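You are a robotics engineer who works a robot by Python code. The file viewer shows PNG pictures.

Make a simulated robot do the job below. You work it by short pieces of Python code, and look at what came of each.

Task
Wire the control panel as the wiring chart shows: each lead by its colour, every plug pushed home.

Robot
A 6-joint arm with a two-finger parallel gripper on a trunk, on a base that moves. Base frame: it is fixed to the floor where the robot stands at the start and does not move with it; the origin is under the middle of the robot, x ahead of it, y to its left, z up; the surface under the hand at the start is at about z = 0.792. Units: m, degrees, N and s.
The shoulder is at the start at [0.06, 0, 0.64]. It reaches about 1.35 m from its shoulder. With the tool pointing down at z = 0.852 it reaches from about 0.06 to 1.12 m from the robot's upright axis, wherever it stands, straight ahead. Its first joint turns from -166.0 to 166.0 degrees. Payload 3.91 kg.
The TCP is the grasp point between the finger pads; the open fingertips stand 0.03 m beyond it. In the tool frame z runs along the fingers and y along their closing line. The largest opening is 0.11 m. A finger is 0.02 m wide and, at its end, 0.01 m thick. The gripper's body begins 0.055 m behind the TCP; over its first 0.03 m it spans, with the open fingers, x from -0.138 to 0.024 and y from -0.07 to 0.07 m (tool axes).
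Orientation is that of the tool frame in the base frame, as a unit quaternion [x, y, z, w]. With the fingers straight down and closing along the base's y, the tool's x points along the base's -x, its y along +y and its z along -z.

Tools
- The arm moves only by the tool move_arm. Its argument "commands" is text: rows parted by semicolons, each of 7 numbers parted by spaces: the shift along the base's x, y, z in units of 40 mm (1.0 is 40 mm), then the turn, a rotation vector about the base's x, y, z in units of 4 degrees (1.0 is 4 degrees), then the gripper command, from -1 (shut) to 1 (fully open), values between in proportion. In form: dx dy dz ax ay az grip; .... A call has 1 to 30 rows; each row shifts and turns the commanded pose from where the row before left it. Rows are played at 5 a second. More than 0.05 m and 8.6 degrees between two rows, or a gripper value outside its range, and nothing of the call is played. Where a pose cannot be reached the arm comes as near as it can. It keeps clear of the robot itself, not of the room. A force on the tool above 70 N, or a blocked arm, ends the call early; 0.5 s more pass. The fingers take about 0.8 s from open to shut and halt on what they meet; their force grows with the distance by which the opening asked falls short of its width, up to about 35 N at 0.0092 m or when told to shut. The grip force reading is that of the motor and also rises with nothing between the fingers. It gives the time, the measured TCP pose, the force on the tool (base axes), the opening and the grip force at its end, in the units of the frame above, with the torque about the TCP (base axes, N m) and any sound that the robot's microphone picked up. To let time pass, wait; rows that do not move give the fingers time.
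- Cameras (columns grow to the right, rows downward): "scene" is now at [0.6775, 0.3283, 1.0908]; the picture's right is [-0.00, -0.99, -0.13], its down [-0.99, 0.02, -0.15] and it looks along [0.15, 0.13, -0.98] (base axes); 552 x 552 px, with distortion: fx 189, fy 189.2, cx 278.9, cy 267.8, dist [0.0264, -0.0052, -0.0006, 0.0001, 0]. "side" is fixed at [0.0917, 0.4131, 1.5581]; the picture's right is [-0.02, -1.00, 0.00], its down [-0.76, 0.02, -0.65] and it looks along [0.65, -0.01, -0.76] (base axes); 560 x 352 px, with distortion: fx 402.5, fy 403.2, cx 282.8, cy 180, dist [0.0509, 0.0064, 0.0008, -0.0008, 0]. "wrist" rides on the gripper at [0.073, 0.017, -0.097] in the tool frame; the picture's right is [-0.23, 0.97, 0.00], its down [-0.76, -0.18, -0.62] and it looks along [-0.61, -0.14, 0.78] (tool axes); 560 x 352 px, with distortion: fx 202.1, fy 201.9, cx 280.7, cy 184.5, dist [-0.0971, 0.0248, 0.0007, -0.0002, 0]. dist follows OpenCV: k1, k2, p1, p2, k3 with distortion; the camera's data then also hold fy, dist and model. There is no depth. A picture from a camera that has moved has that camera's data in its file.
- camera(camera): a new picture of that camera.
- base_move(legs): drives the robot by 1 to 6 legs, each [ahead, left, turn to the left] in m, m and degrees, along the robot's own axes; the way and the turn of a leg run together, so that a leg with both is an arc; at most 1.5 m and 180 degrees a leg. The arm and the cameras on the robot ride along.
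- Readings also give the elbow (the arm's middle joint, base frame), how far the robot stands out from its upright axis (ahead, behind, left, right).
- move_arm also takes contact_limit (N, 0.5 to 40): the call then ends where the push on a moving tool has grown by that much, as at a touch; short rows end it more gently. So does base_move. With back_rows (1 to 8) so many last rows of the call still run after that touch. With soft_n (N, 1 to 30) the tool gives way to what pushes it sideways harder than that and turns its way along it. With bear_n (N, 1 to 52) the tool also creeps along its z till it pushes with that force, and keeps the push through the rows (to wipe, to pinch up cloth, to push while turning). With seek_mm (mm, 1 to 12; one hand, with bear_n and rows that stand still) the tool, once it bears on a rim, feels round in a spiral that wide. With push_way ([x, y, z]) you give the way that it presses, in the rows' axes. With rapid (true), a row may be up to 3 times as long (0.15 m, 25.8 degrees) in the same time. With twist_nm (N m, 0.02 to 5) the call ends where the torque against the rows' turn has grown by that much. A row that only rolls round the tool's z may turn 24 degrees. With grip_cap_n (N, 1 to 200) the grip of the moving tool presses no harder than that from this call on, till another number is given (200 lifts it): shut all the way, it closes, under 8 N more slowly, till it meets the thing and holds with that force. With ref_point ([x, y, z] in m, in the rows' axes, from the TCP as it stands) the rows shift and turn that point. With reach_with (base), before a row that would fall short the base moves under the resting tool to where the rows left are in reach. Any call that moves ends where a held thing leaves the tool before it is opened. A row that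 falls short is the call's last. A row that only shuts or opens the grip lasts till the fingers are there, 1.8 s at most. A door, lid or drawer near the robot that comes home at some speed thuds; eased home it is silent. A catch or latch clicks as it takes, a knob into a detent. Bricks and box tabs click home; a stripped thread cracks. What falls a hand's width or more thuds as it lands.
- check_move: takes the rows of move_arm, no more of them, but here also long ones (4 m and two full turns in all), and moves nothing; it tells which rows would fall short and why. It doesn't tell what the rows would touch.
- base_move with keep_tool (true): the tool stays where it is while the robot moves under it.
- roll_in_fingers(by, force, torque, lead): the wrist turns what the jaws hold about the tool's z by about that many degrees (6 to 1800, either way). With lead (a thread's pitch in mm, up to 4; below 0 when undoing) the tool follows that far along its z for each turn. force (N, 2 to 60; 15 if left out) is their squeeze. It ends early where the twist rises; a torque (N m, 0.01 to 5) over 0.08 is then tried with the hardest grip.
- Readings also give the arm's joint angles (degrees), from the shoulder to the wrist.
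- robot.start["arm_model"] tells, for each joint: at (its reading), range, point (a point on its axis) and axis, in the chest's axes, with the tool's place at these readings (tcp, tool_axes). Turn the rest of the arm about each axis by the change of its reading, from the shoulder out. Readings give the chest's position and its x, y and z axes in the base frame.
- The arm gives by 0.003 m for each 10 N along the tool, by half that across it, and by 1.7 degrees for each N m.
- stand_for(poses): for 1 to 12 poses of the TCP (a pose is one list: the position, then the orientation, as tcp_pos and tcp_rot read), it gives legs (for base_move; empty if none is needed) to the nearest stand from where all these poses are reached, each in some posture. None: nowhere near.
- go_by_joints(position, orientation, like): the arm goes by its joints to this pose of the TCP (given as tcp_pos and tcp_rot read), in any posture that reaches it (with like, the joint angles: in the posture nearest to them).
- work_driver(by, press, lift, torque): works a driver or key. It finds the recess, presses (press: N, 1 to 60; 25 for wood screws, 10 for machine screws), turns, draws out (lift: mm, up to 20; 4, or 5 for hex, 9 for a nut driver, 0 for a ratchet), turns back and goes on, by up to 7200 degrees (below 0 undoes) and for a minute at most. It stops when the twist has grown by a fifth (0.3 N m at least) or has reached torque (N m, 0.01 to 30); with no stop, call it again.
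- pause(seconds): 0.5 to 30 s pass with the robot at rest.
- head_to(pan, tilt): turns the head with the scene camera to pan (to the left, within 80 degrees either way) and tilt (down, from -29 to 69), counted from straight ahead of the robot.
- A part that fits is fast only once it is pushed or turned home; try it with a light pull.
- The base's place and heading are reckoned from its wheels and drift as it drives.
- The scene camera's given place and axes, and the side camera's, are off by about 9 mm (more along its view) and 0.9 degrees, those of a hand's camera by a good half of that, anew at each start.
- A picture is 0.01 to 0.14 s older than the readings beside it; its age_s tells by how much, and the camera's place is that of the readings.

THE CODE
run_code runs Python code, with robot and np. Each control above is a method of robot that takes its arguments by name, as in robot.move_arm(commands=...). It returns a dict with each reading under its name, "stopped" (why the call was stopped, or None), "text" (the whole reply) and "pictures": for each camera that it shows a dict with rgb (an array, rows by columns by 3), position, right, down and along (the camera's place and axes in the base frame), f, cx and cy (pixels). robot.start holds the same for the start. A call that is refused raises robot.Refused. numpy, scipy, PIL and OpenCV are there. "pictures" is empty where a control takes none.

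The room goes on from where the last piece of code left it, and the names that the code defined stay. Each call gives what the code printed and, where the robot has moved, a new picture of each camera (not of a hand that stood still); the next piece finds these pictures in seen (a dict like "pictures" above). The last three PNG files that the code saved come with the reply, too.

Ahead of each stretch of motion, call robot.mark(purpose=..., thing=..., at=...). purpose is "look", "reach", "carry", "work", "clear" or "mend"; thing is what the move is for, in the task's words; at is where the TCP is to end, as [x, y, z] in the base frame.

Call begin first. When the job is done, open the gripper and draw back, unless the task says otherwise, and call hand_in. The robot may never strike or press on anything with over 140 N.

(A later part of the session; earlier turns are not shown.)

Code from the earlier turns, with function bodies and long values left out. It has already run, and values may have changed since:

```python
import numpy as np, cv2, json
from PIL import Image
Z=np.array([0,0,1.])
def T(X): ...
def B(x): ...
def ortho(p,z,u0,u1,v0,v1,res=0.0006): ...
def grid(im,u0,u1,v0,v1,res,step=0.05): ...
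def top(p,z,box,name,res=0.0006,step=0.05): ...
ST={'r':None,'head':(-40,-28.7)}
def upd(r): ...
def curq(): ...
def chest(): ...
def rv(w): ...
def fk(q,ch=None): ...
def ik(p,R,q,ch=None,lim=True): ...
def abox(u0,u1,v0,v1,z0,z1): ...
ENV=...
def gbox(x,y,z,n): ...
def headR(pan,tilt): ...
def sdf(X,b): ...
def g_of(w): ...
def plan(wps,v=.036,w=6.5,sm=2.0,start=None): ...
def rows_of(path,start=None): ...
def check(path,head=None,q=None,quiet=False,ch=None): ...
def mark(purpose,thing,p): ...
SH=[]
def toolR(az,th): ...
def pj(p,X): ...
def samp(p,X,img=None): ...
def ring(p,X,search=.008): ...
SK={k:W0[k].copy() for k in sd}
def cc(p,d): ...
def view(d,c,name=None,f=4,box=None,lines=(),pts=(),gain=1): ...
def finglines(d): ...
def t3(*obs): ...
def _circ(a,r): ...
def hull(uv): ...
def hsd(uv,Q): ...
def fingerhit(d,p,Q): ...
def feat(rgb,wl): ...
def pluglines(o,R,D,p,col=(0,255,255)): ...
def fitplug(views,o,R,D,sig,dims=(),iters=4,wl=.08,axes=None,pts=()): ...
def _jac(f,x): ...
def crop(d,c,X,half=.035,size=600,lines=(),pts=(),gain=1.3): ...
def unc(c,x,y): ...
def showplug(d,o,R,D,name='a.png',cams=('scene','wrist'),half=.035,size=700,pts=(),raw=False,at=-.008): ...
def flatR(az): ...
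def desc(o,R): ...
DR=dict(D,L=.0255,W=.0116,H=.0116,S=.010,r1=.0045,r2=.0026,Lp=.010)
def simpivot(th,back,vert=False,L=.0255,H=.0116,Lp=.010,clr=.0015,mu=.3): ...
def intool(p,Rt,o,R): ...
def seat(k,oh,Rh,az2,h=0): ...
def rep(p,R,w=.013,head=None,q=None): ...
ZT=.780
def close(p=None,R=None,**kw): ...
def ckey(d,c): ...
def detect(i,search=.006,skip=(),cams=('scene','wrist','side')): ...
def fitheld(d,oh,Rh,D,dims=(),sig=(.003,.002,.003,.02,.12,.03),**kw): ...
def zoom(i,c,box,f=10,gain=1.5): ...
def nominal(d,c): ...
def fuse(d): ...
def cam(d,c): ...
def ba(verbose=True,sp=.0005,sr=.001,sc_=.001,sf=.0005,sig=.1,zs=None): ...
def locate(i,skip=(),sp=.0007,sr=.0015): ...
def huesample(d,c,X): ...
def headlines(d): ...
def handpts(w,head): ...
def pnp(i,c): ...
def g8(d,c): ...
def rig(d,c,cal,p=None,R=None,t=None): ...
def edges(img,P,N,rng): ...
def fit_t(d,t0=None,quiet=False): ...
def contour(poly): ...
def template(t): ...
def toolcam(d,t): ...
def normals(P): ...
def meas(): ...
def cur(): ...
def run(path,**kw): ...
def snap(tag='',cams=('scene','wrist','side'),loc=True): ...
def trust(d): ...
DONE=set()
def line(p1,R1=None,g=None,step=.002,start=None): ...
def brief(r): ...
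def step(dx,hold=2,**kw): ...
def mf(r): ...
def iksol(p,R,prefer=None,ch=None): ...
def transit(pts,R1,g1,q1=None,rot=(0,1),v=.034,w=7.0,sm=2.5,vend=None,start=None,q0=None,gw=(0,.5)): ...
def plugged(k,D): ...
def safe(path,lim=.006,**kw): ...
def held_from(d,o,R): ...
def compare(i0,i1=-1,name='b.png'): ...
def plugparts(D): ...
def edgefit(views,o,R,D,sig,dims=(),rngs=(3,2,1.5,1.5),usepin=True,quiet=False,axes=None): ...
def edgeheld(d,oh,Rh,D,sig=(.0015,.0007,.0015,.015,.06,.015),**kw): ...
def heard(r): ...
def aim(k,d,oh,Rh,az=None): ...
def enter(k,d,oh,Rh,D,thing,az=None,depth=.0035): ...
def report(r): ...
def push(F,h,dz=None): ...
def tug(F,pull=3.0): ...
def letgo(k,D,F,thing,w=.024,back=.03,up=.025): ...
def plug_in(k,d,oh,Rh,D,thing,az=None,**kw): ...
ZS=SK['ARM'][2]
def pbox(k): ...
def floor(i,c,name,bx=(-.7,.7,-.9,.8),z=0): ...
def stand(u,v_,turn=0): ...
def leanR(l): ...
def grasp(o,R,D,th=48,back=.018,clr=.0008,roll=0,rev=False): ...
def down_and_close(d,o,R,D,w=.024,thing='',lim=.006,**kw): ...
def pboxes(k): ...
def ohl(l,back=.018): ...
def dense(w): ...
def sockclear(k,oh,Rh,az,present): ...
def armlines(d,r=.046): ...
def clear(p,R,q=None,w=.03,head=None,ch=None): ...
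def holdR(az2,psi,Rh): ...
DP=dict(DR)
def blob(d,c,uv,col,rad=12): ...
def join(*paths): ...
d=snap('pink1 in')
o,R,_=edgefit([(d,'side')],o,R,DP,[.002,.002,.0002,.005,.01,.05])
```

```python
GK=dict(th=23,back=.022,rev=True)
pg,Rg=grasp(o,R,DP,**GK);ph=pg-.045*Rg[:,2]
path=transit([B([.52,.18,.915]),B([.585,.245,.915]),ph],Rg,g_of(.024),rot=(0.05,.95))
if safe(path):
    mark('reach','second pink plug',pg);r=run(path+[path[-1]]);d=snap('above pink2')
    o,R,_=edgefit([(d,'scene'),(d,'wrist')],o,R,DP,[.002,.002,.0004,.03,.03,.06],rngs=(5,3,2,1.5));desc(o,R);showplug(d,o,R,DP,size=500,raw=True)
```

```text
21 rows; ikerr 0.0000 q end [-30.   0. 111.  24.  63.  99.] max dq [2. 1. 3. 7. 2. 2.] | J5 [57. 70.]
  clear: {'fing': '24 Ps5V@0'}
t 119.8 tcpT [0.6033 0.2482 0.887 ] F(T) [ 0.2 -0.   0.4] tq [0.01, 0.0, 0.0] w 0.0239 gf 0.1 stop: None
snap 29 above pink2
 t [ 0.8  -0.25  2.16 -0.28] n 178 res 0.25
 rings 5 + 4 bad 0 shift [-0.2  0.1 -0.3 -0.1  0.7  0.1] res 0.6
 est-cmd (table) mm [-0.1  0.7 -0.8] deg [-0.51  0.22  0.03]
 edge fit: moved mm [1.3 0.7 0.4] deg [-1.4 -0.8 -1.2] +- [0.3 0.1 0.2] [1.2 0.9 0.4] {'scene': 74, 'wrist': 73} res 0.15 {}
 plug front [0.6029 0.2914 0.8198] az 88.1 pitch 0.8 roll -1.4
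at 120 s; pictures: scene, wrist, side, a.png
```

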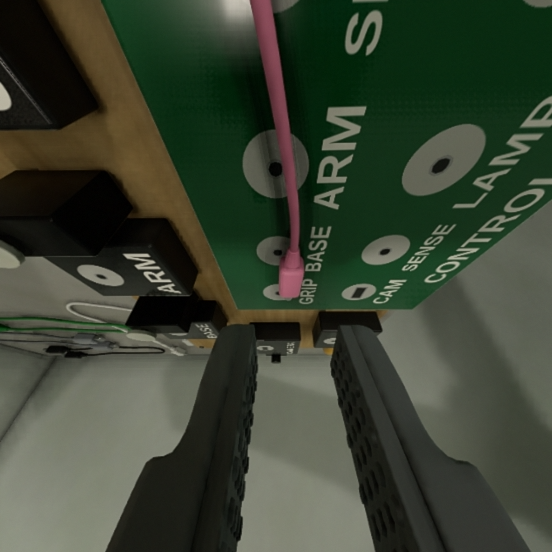

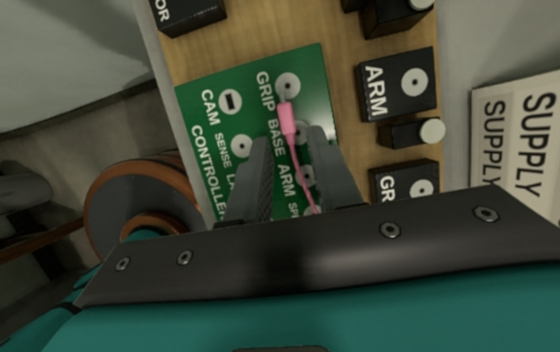

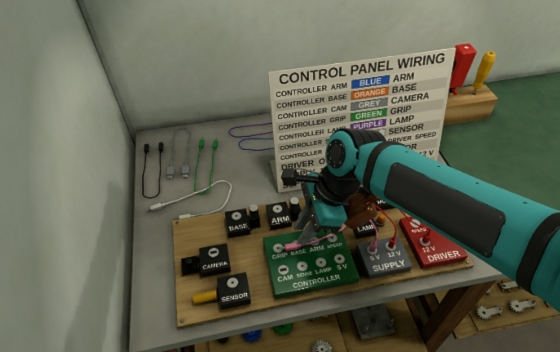

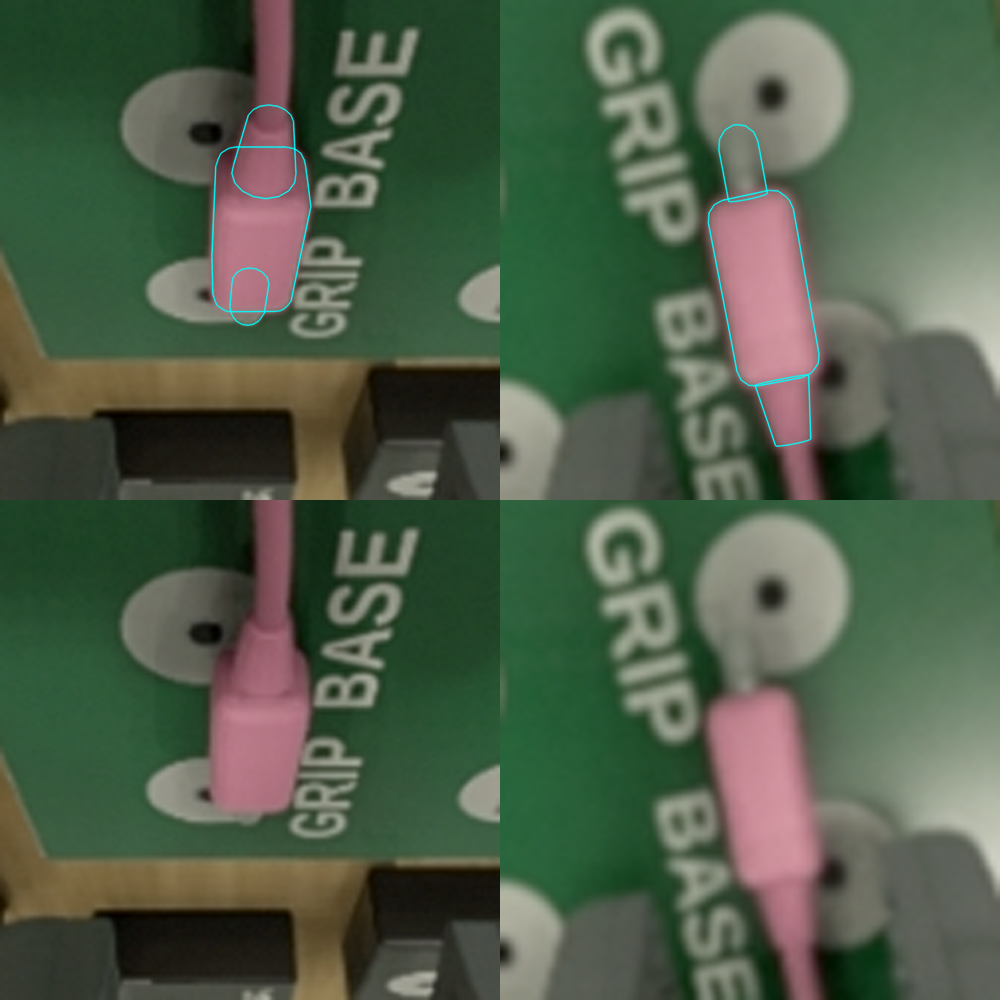

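```python
o=o.copy();o[2]=ZS+.0057;R=flatR(88.1)
x=down_and_close(d,o,R,DP,thing='second pink plug',**GK)
d=snap('pink2 closed');oh,Rh=held_from(d,o,R);showplug(d,d['p']+d['R']@oh,d['R']@Rh,DP,size=450,raw=True)
```

```text
5 rows; ikerr 0.0000 q end [-32.   2. 114.  25.  58. 100.] max dq [1. 0. 1. 1. 2. 0.] | J5 [58. 62.]
  clear: {'fing': '1 ctrl@4', 'head': '34 Ps5V@4'}
t 121.9 tcpT [0.6026 0.2664 0.8468] F(T) [-0.2 -0.1  0.2] tq [-0.01, 0.02, -0.02] w 0.0108 gf 35.0 stop: None
    mean force: [0.12, -0.01, 0.23]
snap 30 pink2 closed
 t [ 0.74 -0.26  2.22  0.04] n 198 res 0.11
 rings 3 + 4 bad 0 shift [-0.4 -0.2 -0.4 -0.6  0.8 -0.6] res 0.9
 est-cmd (table) mm [ 0.1 -0.4  0. ] deg [-0.07 -0.3   0.05]
 held [12.5  0.  34.2] lean 157.1
at 122 s; pictures: scene, wrist, side, a.png
```

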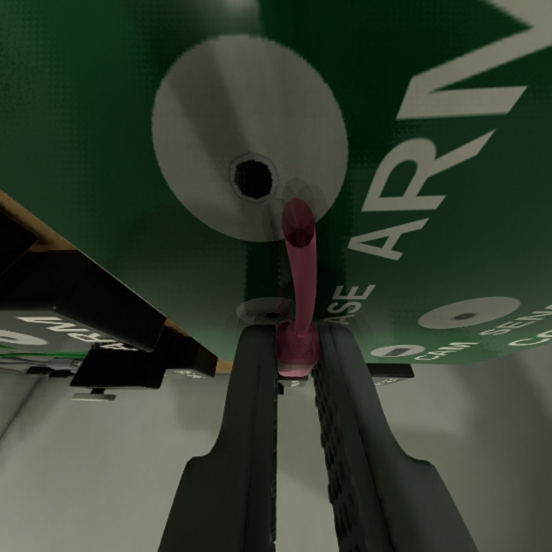

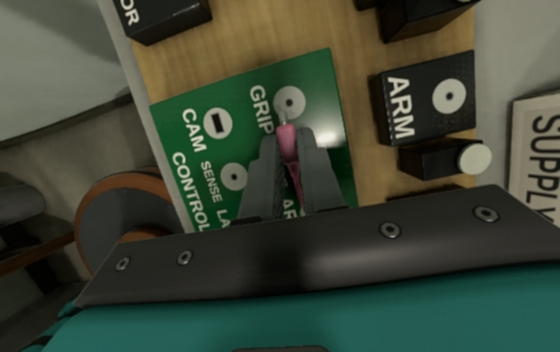

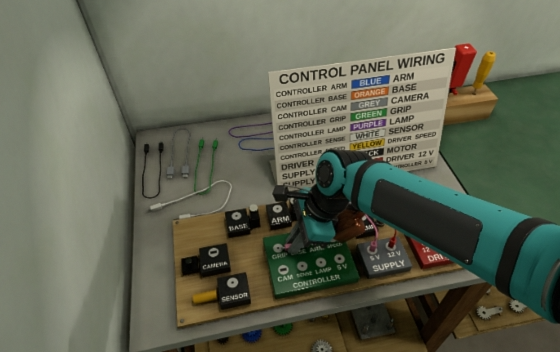

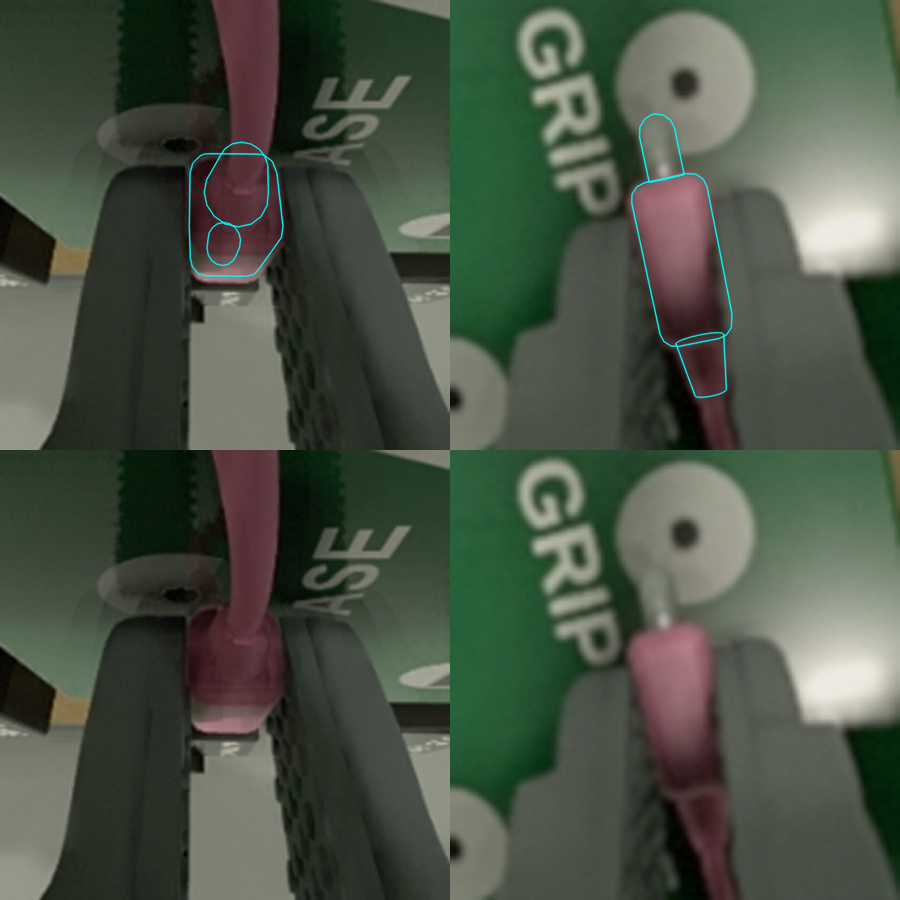

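```python
trust(d);p0,R0=cur();ps,Rs=seat('c5V',oh,Rh,142);pe=ps+.024*Z
print(T(pe))
path=transit([p0+.035*Z,B([.53,.25,.97]),B([.44,.19,1.0]),B([.43,.16,.93]),B([.49,.185,.885]),pe],Rs,-1,rot=(0.15,.75),v=[.018,.034,.034,.034,.03,.022])
if safe(path):
    mark('carry','second pink plug',pe);r=run(path+[path[-1]]);d=snap('pink2 above c5V')
    oh,Rh=edgeheld(d,oh,Rh,DP);showplug(d,d['p']+d['R']@oh,d['R']@Rh,DP,size=450,raw=True)
    print('tip-socket',T(d['p']+d['R']@(oh+Rh[:,0]*DP['Lp'])-SK['c5V'])*1000)
```

```text
[0.5362 0.201  0.8626]
28 rows; ikerr 0.0000 q end [-56.  -4. 131. -75.  71. 123.] max dq [3. 2. 4. 7. 4. 2.] | J5 [58. 87.]
  clear: {'fing': '3 ctrl@0', 'body': '48 ctrl@27', 'wcam': '38 table@27', 'head': '36 Ps5V@0'}
t 127.9 tcpT [0.5373 0.2007 0.8636] F(T) [ 0.2 -0.1 -0.6] tq [0.01, -0.03, -0.02] w 0.0108 gf 35.2 stop: None
snap 31 pink2 above c5V
 t [0.31 1.09 0.4  0.  ] n 188 res 0.25
 rings 7 + 5 bad 0 shift [-0.1  0.1 -0.3  0.9  1.4 -0. ] res 0.5
 est-cmd (table) mm [ 0.8 -0.3  0.3] deg [ 0.37  0.27 -0.27]
 edge fit: moved mm [0.1 0.2 0.9] deg [-0.2 -1.8  0.4] +- [0.3 0.1 0.1] [0.7 0.4 0.4] {'scene': 37, 'wrist': 39} res 0.24 {}
 in hand [13.  -0.2 33.5] lean 158.9 side -0.4 roll -0.2 tip [22.1 -0.3 37. ]
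tip-socket [-0.594   0.3335 14.2404]
at 128 s; pictures: scene, wrist, side, a.png
```

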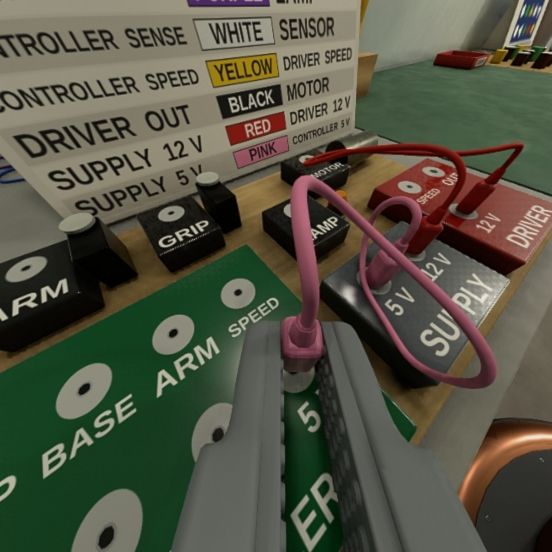

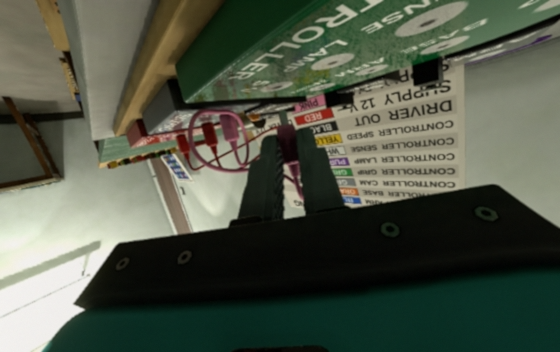

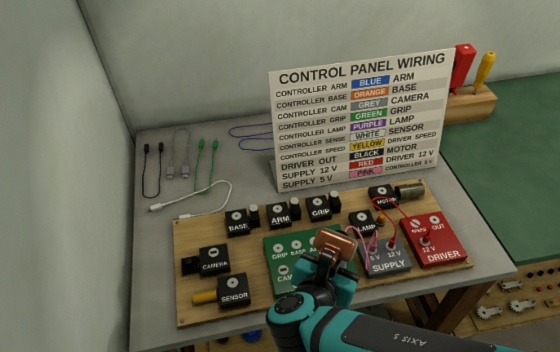

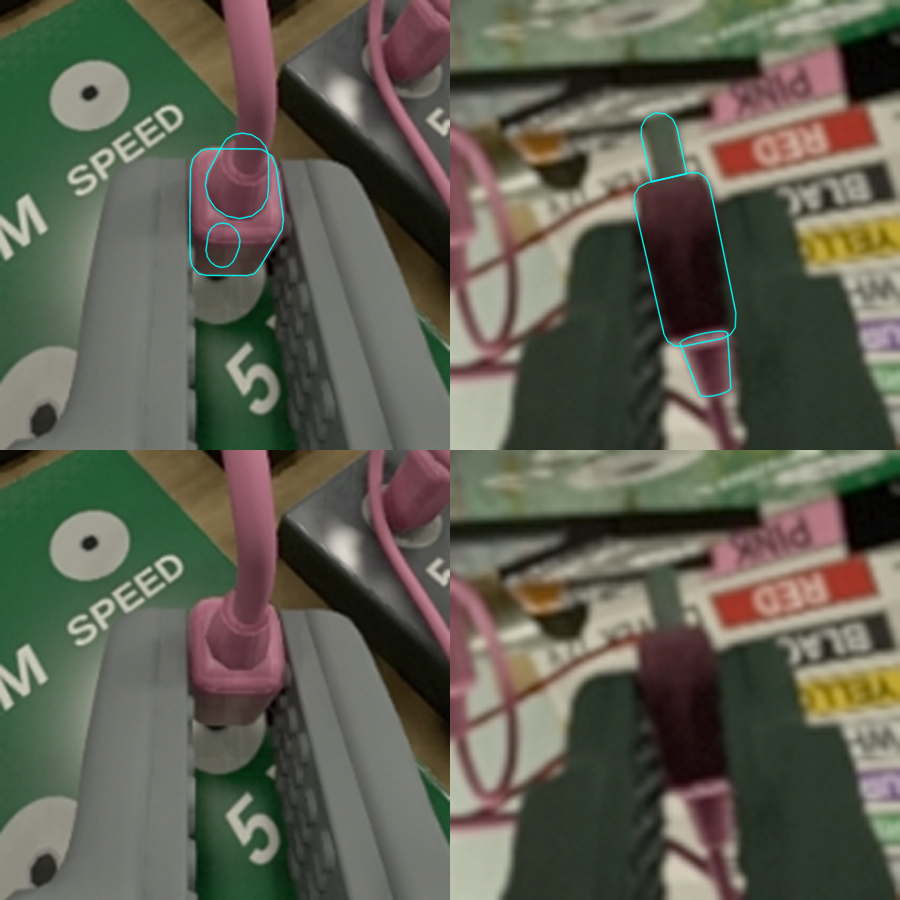

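```python
r=plug_in('c5V', d, np.array([.0127,-.0001,.0338]), leanR(158.4), DP, 'pink plug in CONTROLLER 5 V')
print(DONE);d=SH[-1]
```

```text
shift [ -0.7   0.6 -24.9]
t 129.7 tcpT [0.5366 0.2018 0.8446] F(T) [ 1.4 -2.6  2.5] tq [-0.08, -0.09, -0.02] w 0.0108 gf 35.0 stop: None
    mean force: [1.39, -1.55, 2.57]
   F [ 1.1 -1.8  2.6] front h 6.9 []
t 131.4 tcpT [0.5361 0.2005 0.8378] F(T) [-0.3 -1.5 16.4] tq [-0.22, -0.29, -0.05] w 0.0108 gf 35.0 stop: None
    mean force: [-0.25, -1.56, 15.96]
    heard: snap
   F [-0.6 -1.5 16. ] front h 0.3 ['heard: snap']
t 132.7 tcpT [0.5369 0.2003 0.8402] F(T) [ 1.5  4.1 -8.3] tq [0.22, 0.17, 0.11] w 0.0108 gf 34.7 stop: None
    mean force: [0.58, 3.48, -7.91]
   pull [ 1.3  3.3 -7.9] rose 2.4 []
t 133.4 tcpT [0.5359 0.2004 0.8392] F(T) [-0.7  1.2 -0.1] tq [0.0, -0.03, -0.02] w 0.0238 gf 0.0 stop: None
t 134.8 tcpT [0.5147 0.2182 0.8735] F(T) [1.2 0.2 0.2] tq [0.03, 0.0, -0.03] w 0.0238 gf 0.0 stop: None
snap 32 left c5V
 t [ 0.27  1.1   0.3  -0.25] n 186 res 0.28
 rings 9 + 3 bad 0 shift [-0.3  0.1 -0.2  0.1  0.7 -0.8] res 0.3
 est-cmd (table) mm [-0.5  0.2 -0.5] deg [-0.14 -0.11  0.08]
{'c5V', 's12V', 'd12V', 's5V'}
at 135 s; pictures: scene, wrist, side, a.png
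```

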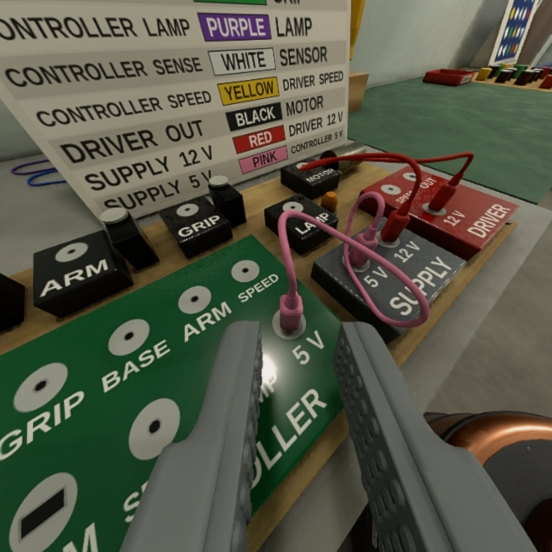

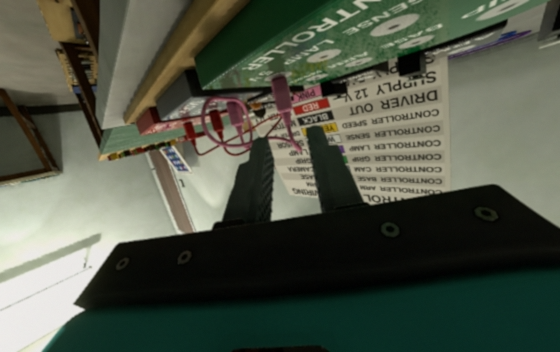

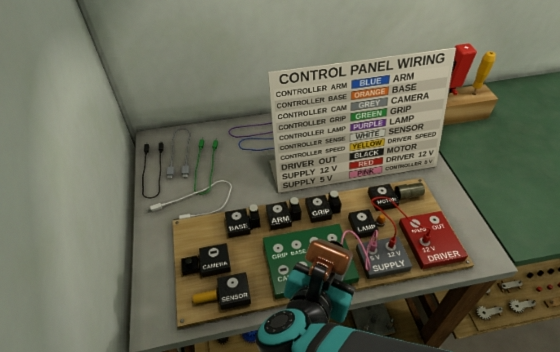

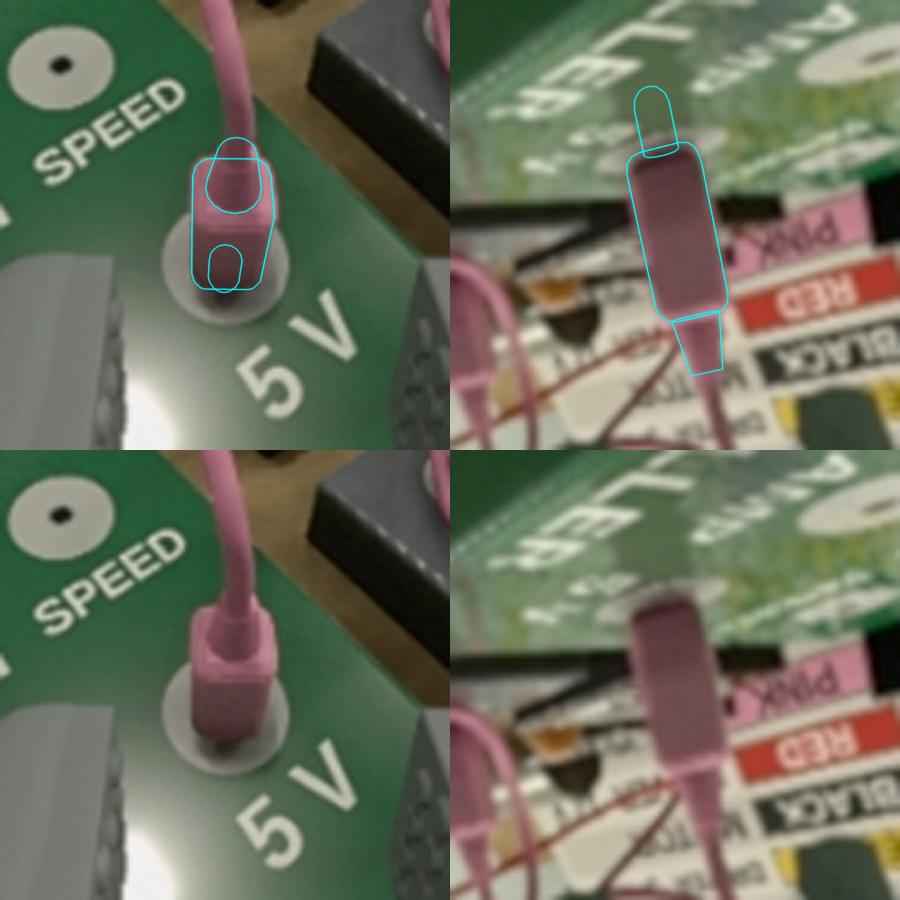

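```python
def seated(d,k,D,az,cams=('scene','wrist'),name='a.png'):
    c=B([np.cos(np.radians(az)),np.sin(np.radians(az)),0]);R=np.c_[-Z,np.cross(c,-Z),c]
    o,R2,_=edgefit([(d,c_) for c_ in cams],SK[k].copy(),R,D,[.002,.0004,.0004,.1,.02,.02],usepin=False);print(k,'front face over the socket, mm',np.round(T(o-SK[k])*1000,1))
    return o,R2
o1,R1=seated(d,'c5V',DP,142);o2,R2=seated(SH[28],'s5V',DP,155)
Image.fromarray(np.vstack([np.hstack([crop(dd,c,SK[k]+.005*Z,.02,500,gain=1.5) for c in ('scene','wrist')]) for dd,k in ((d,'c5V'),(SH[28],'s5V'))])).save('a.png')
```

```text
edge fit: moved mm [-1.2 -0.1  0.3] deg [-1.1 -0.4 -0.5] +- [0.3 0.1 0.2] [1.6 0.7 0.4] {'scene': 54, 'wrist': 63} res 0.24 {}
c5V front face over the socket, mm [-0.1  0.3  1.2]
 edge fit: moved mm [-0.6 -0.2  0.1] deg [-2.1 -0.  -0.8] +- [0.2 0.1 0.2] [1.8 0.7 0.5] {'scene': 54, 'wrist': 63} res 0.26 {}
s5V front face over the socket, mm [-0.   0.2  0.6]
at 135 s; pictures: a.png
```

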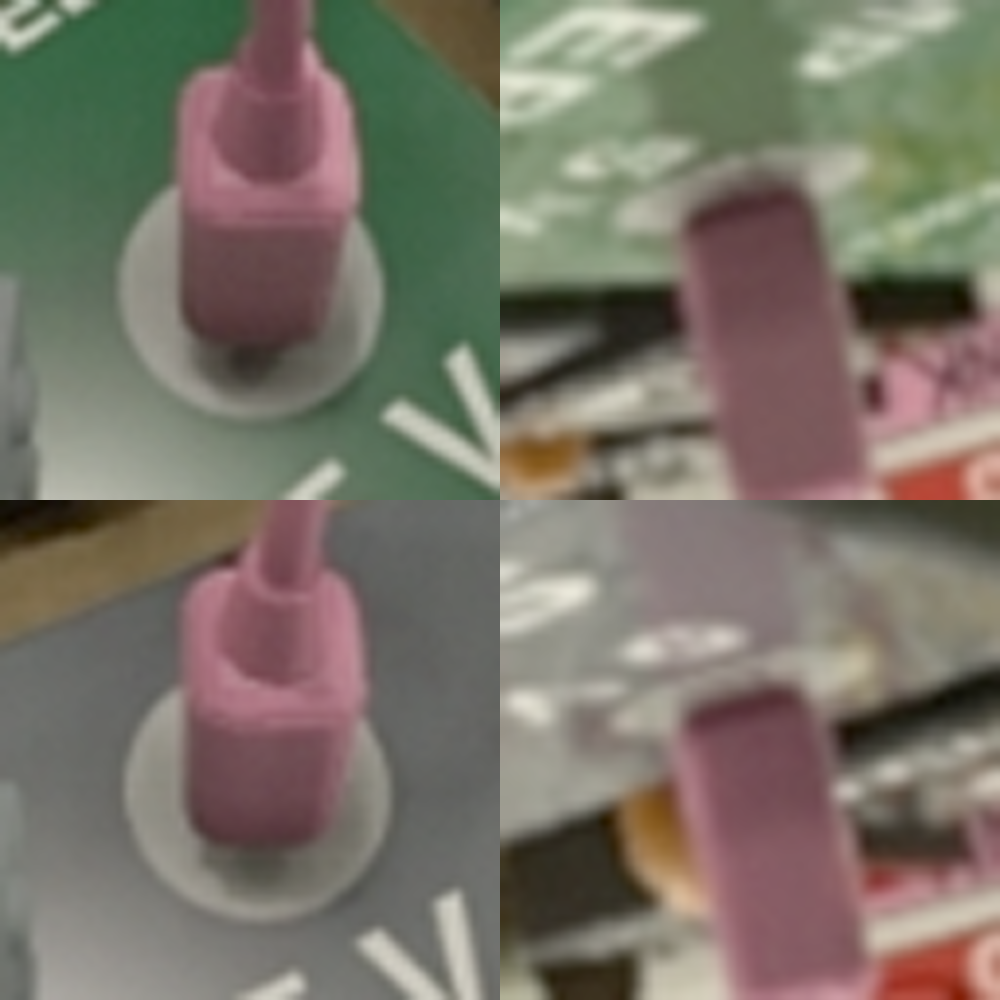

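```python
for i,s in enumerate(SH):
    r_=s['r'];print(i,s['tag'],np.round(T(s['p']),4),r_.get('wrist_force'),r_.get('grip_width'))
```

```text
Traceback (most recent call last):
  File "code74", line 2, in <module>
    r_=s['r'];print(i,s['tag'],np.round(T(s['p']),4),r_.get('wrist_force'),r_.get('grip_width'))
       ~^^^^^
KeyError: 'r'
at 135 s; pictures: none, as the robot has not moved
```

```python
for i,s in enumerate(SH):
    r_=s.get('r',{});print(i,s.get('tag'),np.round(T(s['p']),4),r_.get('wrist_force'),r_.get('grip_width'))
```

```text
0 start [0.6028 0.201  1.0575] None None
1 chart [0.6023 0.2011 1.0572] None None
2 head25 [0.6029 0.2021 1.0569] [0.6, -0.3, -0.9] 0.1099
3 pre red1 [0.7802 0.3702 0.8972] [0.7, -0.4, -0.5] 0.03
4 at red1 [0.8313 0.3387 0.812 ] [-0.3, -0.5, 0.3] 0.0266
5 touch red1 [0.8295 0.3391 0.8073] [0.7, -0.7, -0.6] 0.0266
6 closed red1 [0.8294 0.3396 0.8077] [0.6, 0.4, -0.5] 0.0109
7 lift red1 [0.7411 0.3492 0.9889] [0.4, -0.3, 0.1] 0.0107
8 lift2 red1 [0.7491 0.4118 1.1995] [0.6, -0.5, -1.3] 0.0107
9 hang red [0.7494 0.4119 1.1992] [0.6, -0.5, -1.3] 0.0107
10 over ctrl [0.5746 0.1699 1.1953] [0.2, 0.7, -0.3] 0.0107
11 over ctrl b [0.5753 0.1694 1.1958] [0.2, 0.7, -0.3] 0.0107
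12 pre d12V [ 0.5596 -0.0367  0.8628] [0.1, -0.3, 0.2] 0.0107
13 touch d12V [ 0.5598 -0.0346  0.8475] [-0.2, 1.8, -0.9] 0.0107
14 push d12V [ 0.5603 -0.0349  0.8426] [-4.0, -1.5, 8.1] 0.0107
15 home d12V [ 0.5599 -0.0352  0.8402] [-0.4, -0.3, 16.5] 0.0107
16 left d12V [ 0.5595 -0.0639  0.8806] [-0.2, 0.6, 0.0] 0.0278
17 pre red2 [0.588  0.1905 0.9012] [0.1, 0.7, -1.3] 0.0243
18 closed red2 [0.583  0.2058 0.8427] [-0.1, -0.3, 0.1] 0.0109
19 lift red2 [0.5831 0.2051 0.8868] [0.9, 0.1, -0.7] 0.0109
20 pre s12V [0.5471 0.0852 0.8707] [-0.1, -0.8, 0.4] 0.0109
21 left s12V [0.5332 0.0986 0.8957] [0.0, -0.2, -0.3] 0.0239
22 pre pink1 [0.8998 0.3559 0.8639] [-0.1, 0.1, -0.3] 0.0239
23 closed pink1 [0.8973 0.353  0.8138] [-0.3, -0.3, 0.1] 0.011
24 over ctrl pink [0.555  0.2334 1.21  ] [0.5, -1.6, 0.1] 0.0109
25 over ctrl pink b [0.555  0.2334 1.21  ] [0.5, -1.6, 0.1] 0.0109
26 pre s5V [0.5381 0.122  0.8624] [-0.3, 0.1, 0.2] 0.0109
27 left s5V [0.5135 0.1343 0.8731] [-0.6, 0.0, 0.2] 0.0239
28 pink1 in [0.5136 0.1343 0.8731] [-0.6, 0.0, 0.2] 0.0239
29 above pink2 [0.603  0.2487 0.8867] [0.2, 0.0, 0.4] 0.0239
30 pink2 closed [0.6021 0.2666 0.8461] [-0.2, -0.1, 0.2] 0.0108
31 pink2 above c5V [0.537  0.2007 0.8629] [0.2, -0.1, -0.6] 0.0108
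32 left c5V [0.514  0.2182 0.8735] [1.1, 0.4, 0.2] 0.0238
at 135 s; pictures: none, as the robot has not moved
```

```python
def hand_az(dd):
    c=-T(dd['R'][:,2]);return np.degrees(np.arctan2(c[1],c[0]))
for i,k in ((16,'d12V'),(21,'s12V'),(27,'s5V'),(32,'c5V')):
    print(hand_az(SH[i]));seated(SH[i],k,DR,hand_az(SH[i]))
Image.fromarray(np.vstack([np.hstack([crop(dd,c,SK[k]+.005*Z,.02,500,gain=1.5) for c in ('scene','wrist')]) for dd,k in ((SH[16],'d12V'),(SH[21],'s12V'))])).save('a.png')
```

```text
-90.08241607047478
 edge fit: moved mm [-0.4  0.2 -0.6] deg [-3.7 -0.7 -0.6] +- [0.1 0.1 0.3] [2.  0.9 0.4] {'scene': 91, 'wrist': 34} res 0.14 {}
d12V front face over the socket, mm [0.2 0.6 0.4]
135.08974786580026
 edge fit: moved mm [-0.6 -0.2 -0. ] deg [-1.9  0.8 -0.5] +- [0.2 0.1 0.2] [1.8 1.  0.4] {'scene': 86, 'wrist': 30} res 0.13 {}
s12V front face over the socket, mm [0.2 0.2 0.6]
155.03014360396932
 edge fit: moved mm [-0.6 -0.2  0.1] deg [-2.1 -0.  -0.8] +- [0.2 0.1 0.2] [1.9 0.7 0.5] {'scene': 54, 'wrist': 63} res 0.29 {}
s5V front face over the socket, mm [-0.   0.2  0.6]
141.7941149290648
 edge fit: moved mm [-1.2 -0.1  0.3] deg [-1.3 -0.4 -0.5] +- [0.3 0.1 0.2] [1.6 0.7 0.4] {'scene': 54, 'wrist': 63} res 0.24 {}
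c5V front face over the socket, mm [-0.1  0.3  1.2]
at 135 s; pictures: a.png
```

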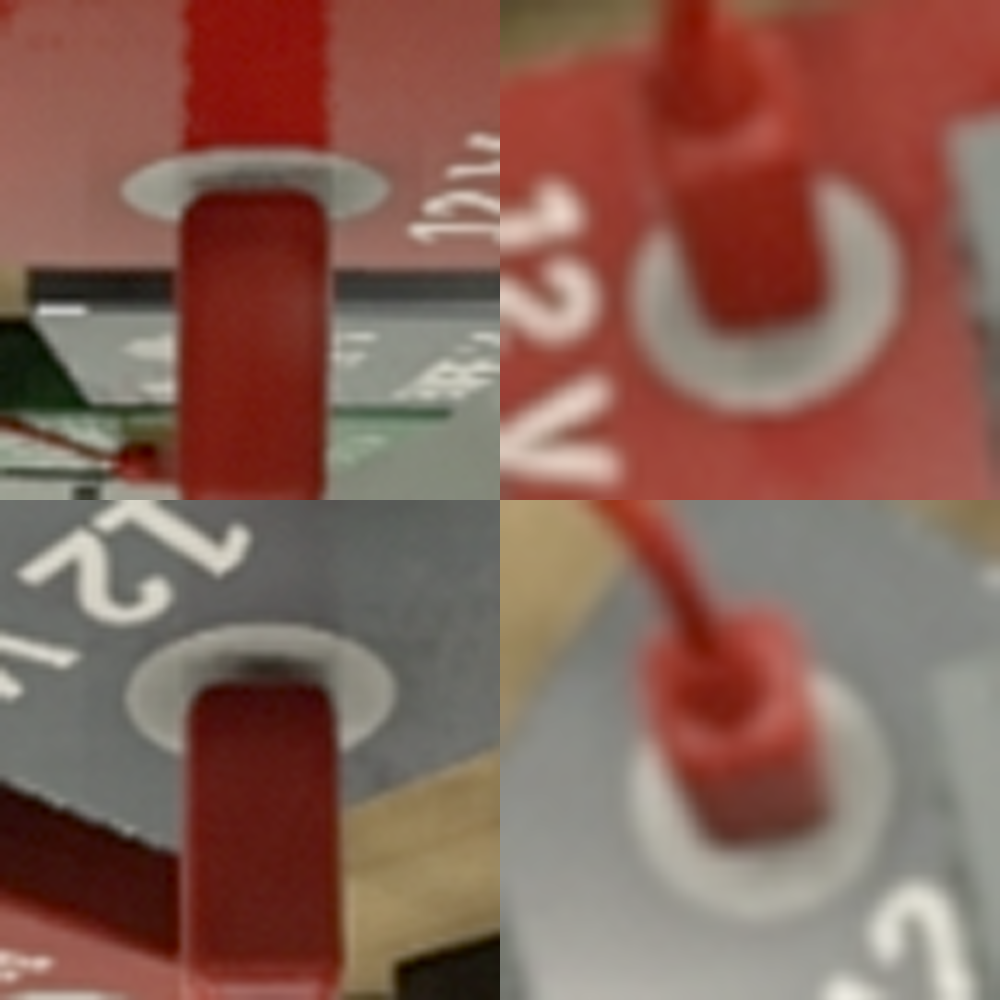

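```python
trust(d);k='c5V';oh=np.array([.0127,-.0001,.0338]);Rh=leanR(158.4)
ps,Rs=seat(k,oh,Rh,142);pg=ps+.001*Z
del ENV['Pc5V']
path=plan([(pg-.012*Rs[:,2]+.004*Z,Rs,g_of(.024),.02),(pg,Rs,g_of(.024),.008)],sm=1.5)
if safe(path):
    mark('mend','pink plug in CONTROLLER 5 V',ps)
    r=run(path+[(pg,Rs,g_of(.024)),(pg,Rs,-1),(pg,Rs,-1)]);ST['seat']=(k,oh,DP,ps);F,h,sn=report(r)
    F,h,sn=push(F,h,.0045)
```

```text
5 rows; ikerr 0.0000 q end [-56.  -3. 133. -77.  71. 127.] max dq [1. 1. 1. 1. 1. 1.] | J5 [71. 74.]
  clear: {'fing': '5 ctrl@4', 'body': '23 ctrl@4', 'wcam': '17 table@4'}
t 136.8 tcpT [0.5366 0.2016 0.8391] F(T) [ 0.6 -0.5  0. ] tq [-0.03, -0.04, -0.01] w 0.0108 gf 34.9 stop: None
    mean force: [0.83, -0.29, 0.18]
   F [ 0.8 -0.4  0.2] front h 1.3 []
t 137.9 tcpT [0.5364 0.2012 0.8386] F(T) [-0.2 -0.8 15. ] tq [-0.18, -0.32, -0.03] w 0.0108 gf 35.1 stop: None
    mean force: [0.7, -1.92, 14.47]
   F [ 0.3 -2.  14.5] front h 1.0 []
at 138 s; pictures: scene, wrist, side
```

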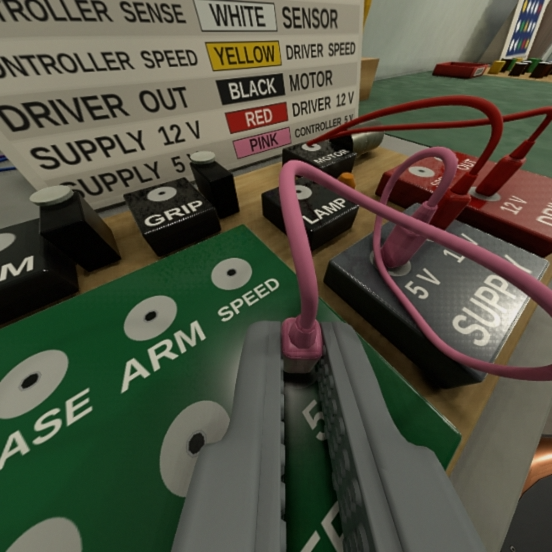

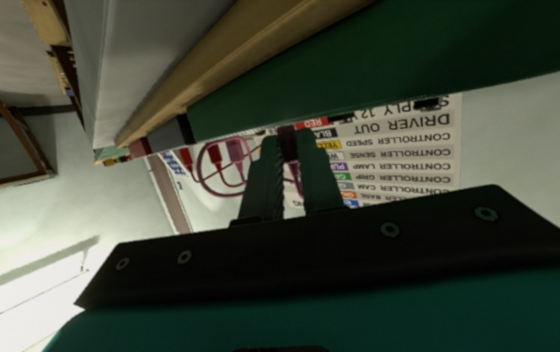

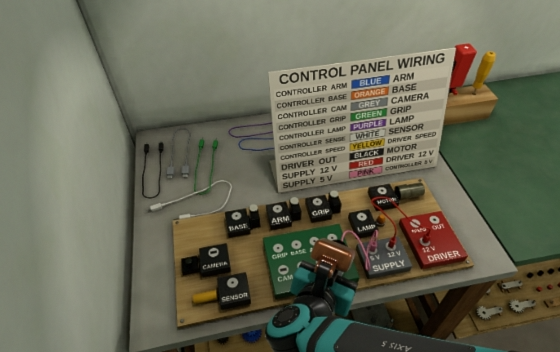

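```python
d=letgo(k,DP,F*np.array([1,1,.65]),'pink plug in CONTROLLER 5 V');seated(d,'c5V',DP,142)
```

```text
t 138.8 tcpT [0.5368 0.2016 0.8386] F(T) [ 0.  -0.4  0.1] tq [-0.02, -0.01, 0.02] w 0.024 gf 0.1 stop: None
t 140.2 tcpT [0.514  0.2186 0.8746] F(T) [ 0.  -0.3  0.3] tq [-0.05, 0.02, -0.07] w 0.024 gf 0.1 stop: None
snap 33 left c5V
 t [ 0.35  1.39  0.42 -0.09] n 186 res 0.31
 rings 10 + 3 bad 0 shift [-0.2 -0.6  0.2 -0.7  0.  -0.8] res 0.7
 est-cmd (table) mm [-0.8 -0.4  0.1] deg [ 0.05 -0.04  0.23]
 edge fit: moved mm [-0.7 -0.3  0.3] deg [-1.3  0.2 -0.3] +- [0.2 0.1 0.2] [1.8 0.7 0.4] {'scene': 52, 'wrist': 62} res 0.24 {}
c5V front face over the socket, mm [-0.   0.4  0.7]
at 140 s; pictures: scene, wrist, side, a.png
```

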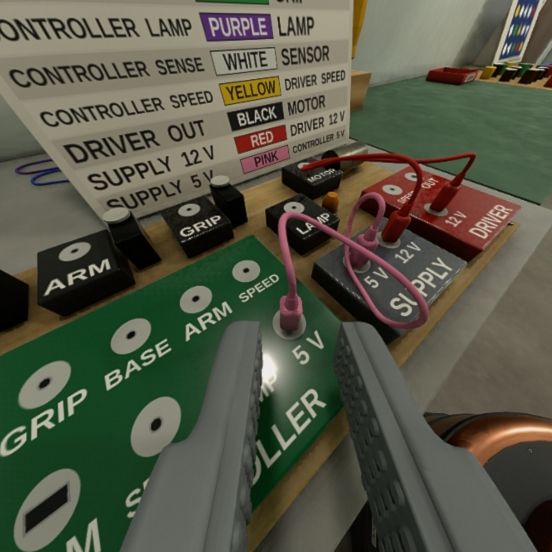

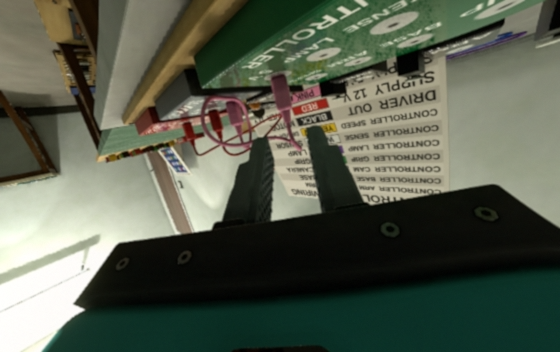

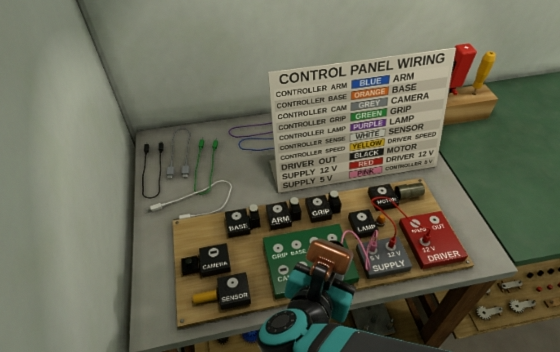

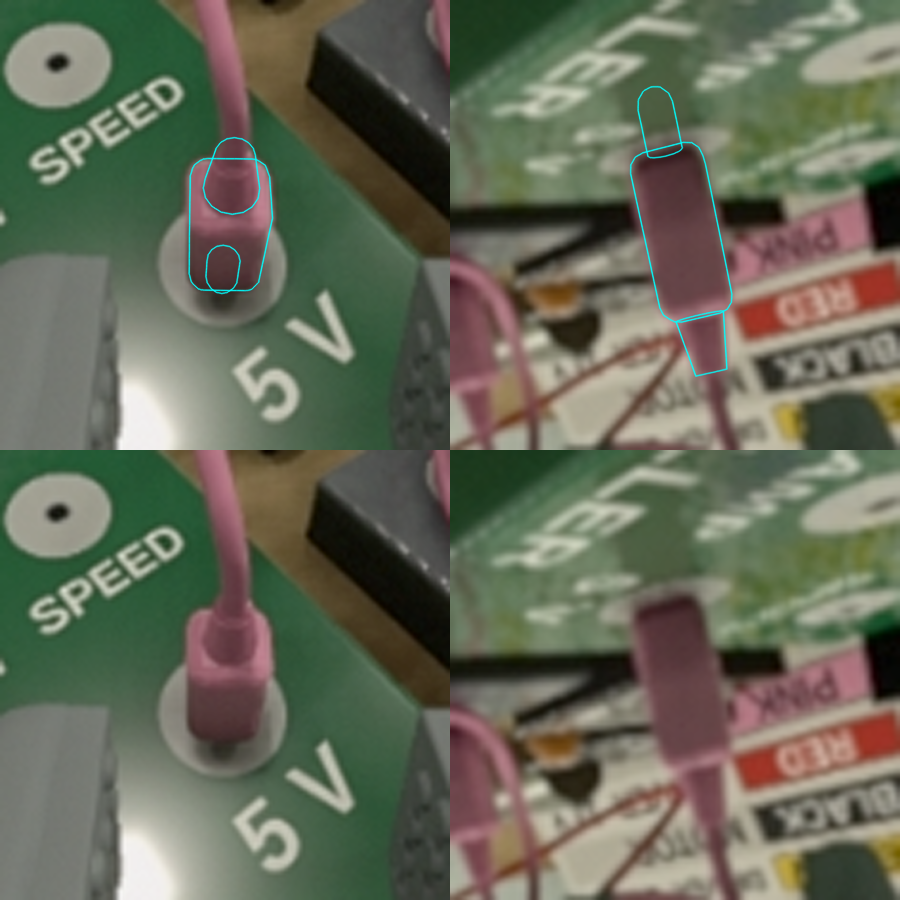

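```python
top(cam(d,'side'),ZT+.002,(.74,1.09,.10,.62),'a.png',res=.0005,step=.02)
top(cam(SH[22],'wrist'),ZT+.002,(.86,1.09,.08,.46),'b.png',res=.0004,step=.02)
top(cam(SH[22],'scene'),ZT+.002,(.86,1.09,.08,.46),'c.png',res=.0004,step=.02)
```

```text
at 140 s; pictures: a.png, b.png, c.png
```

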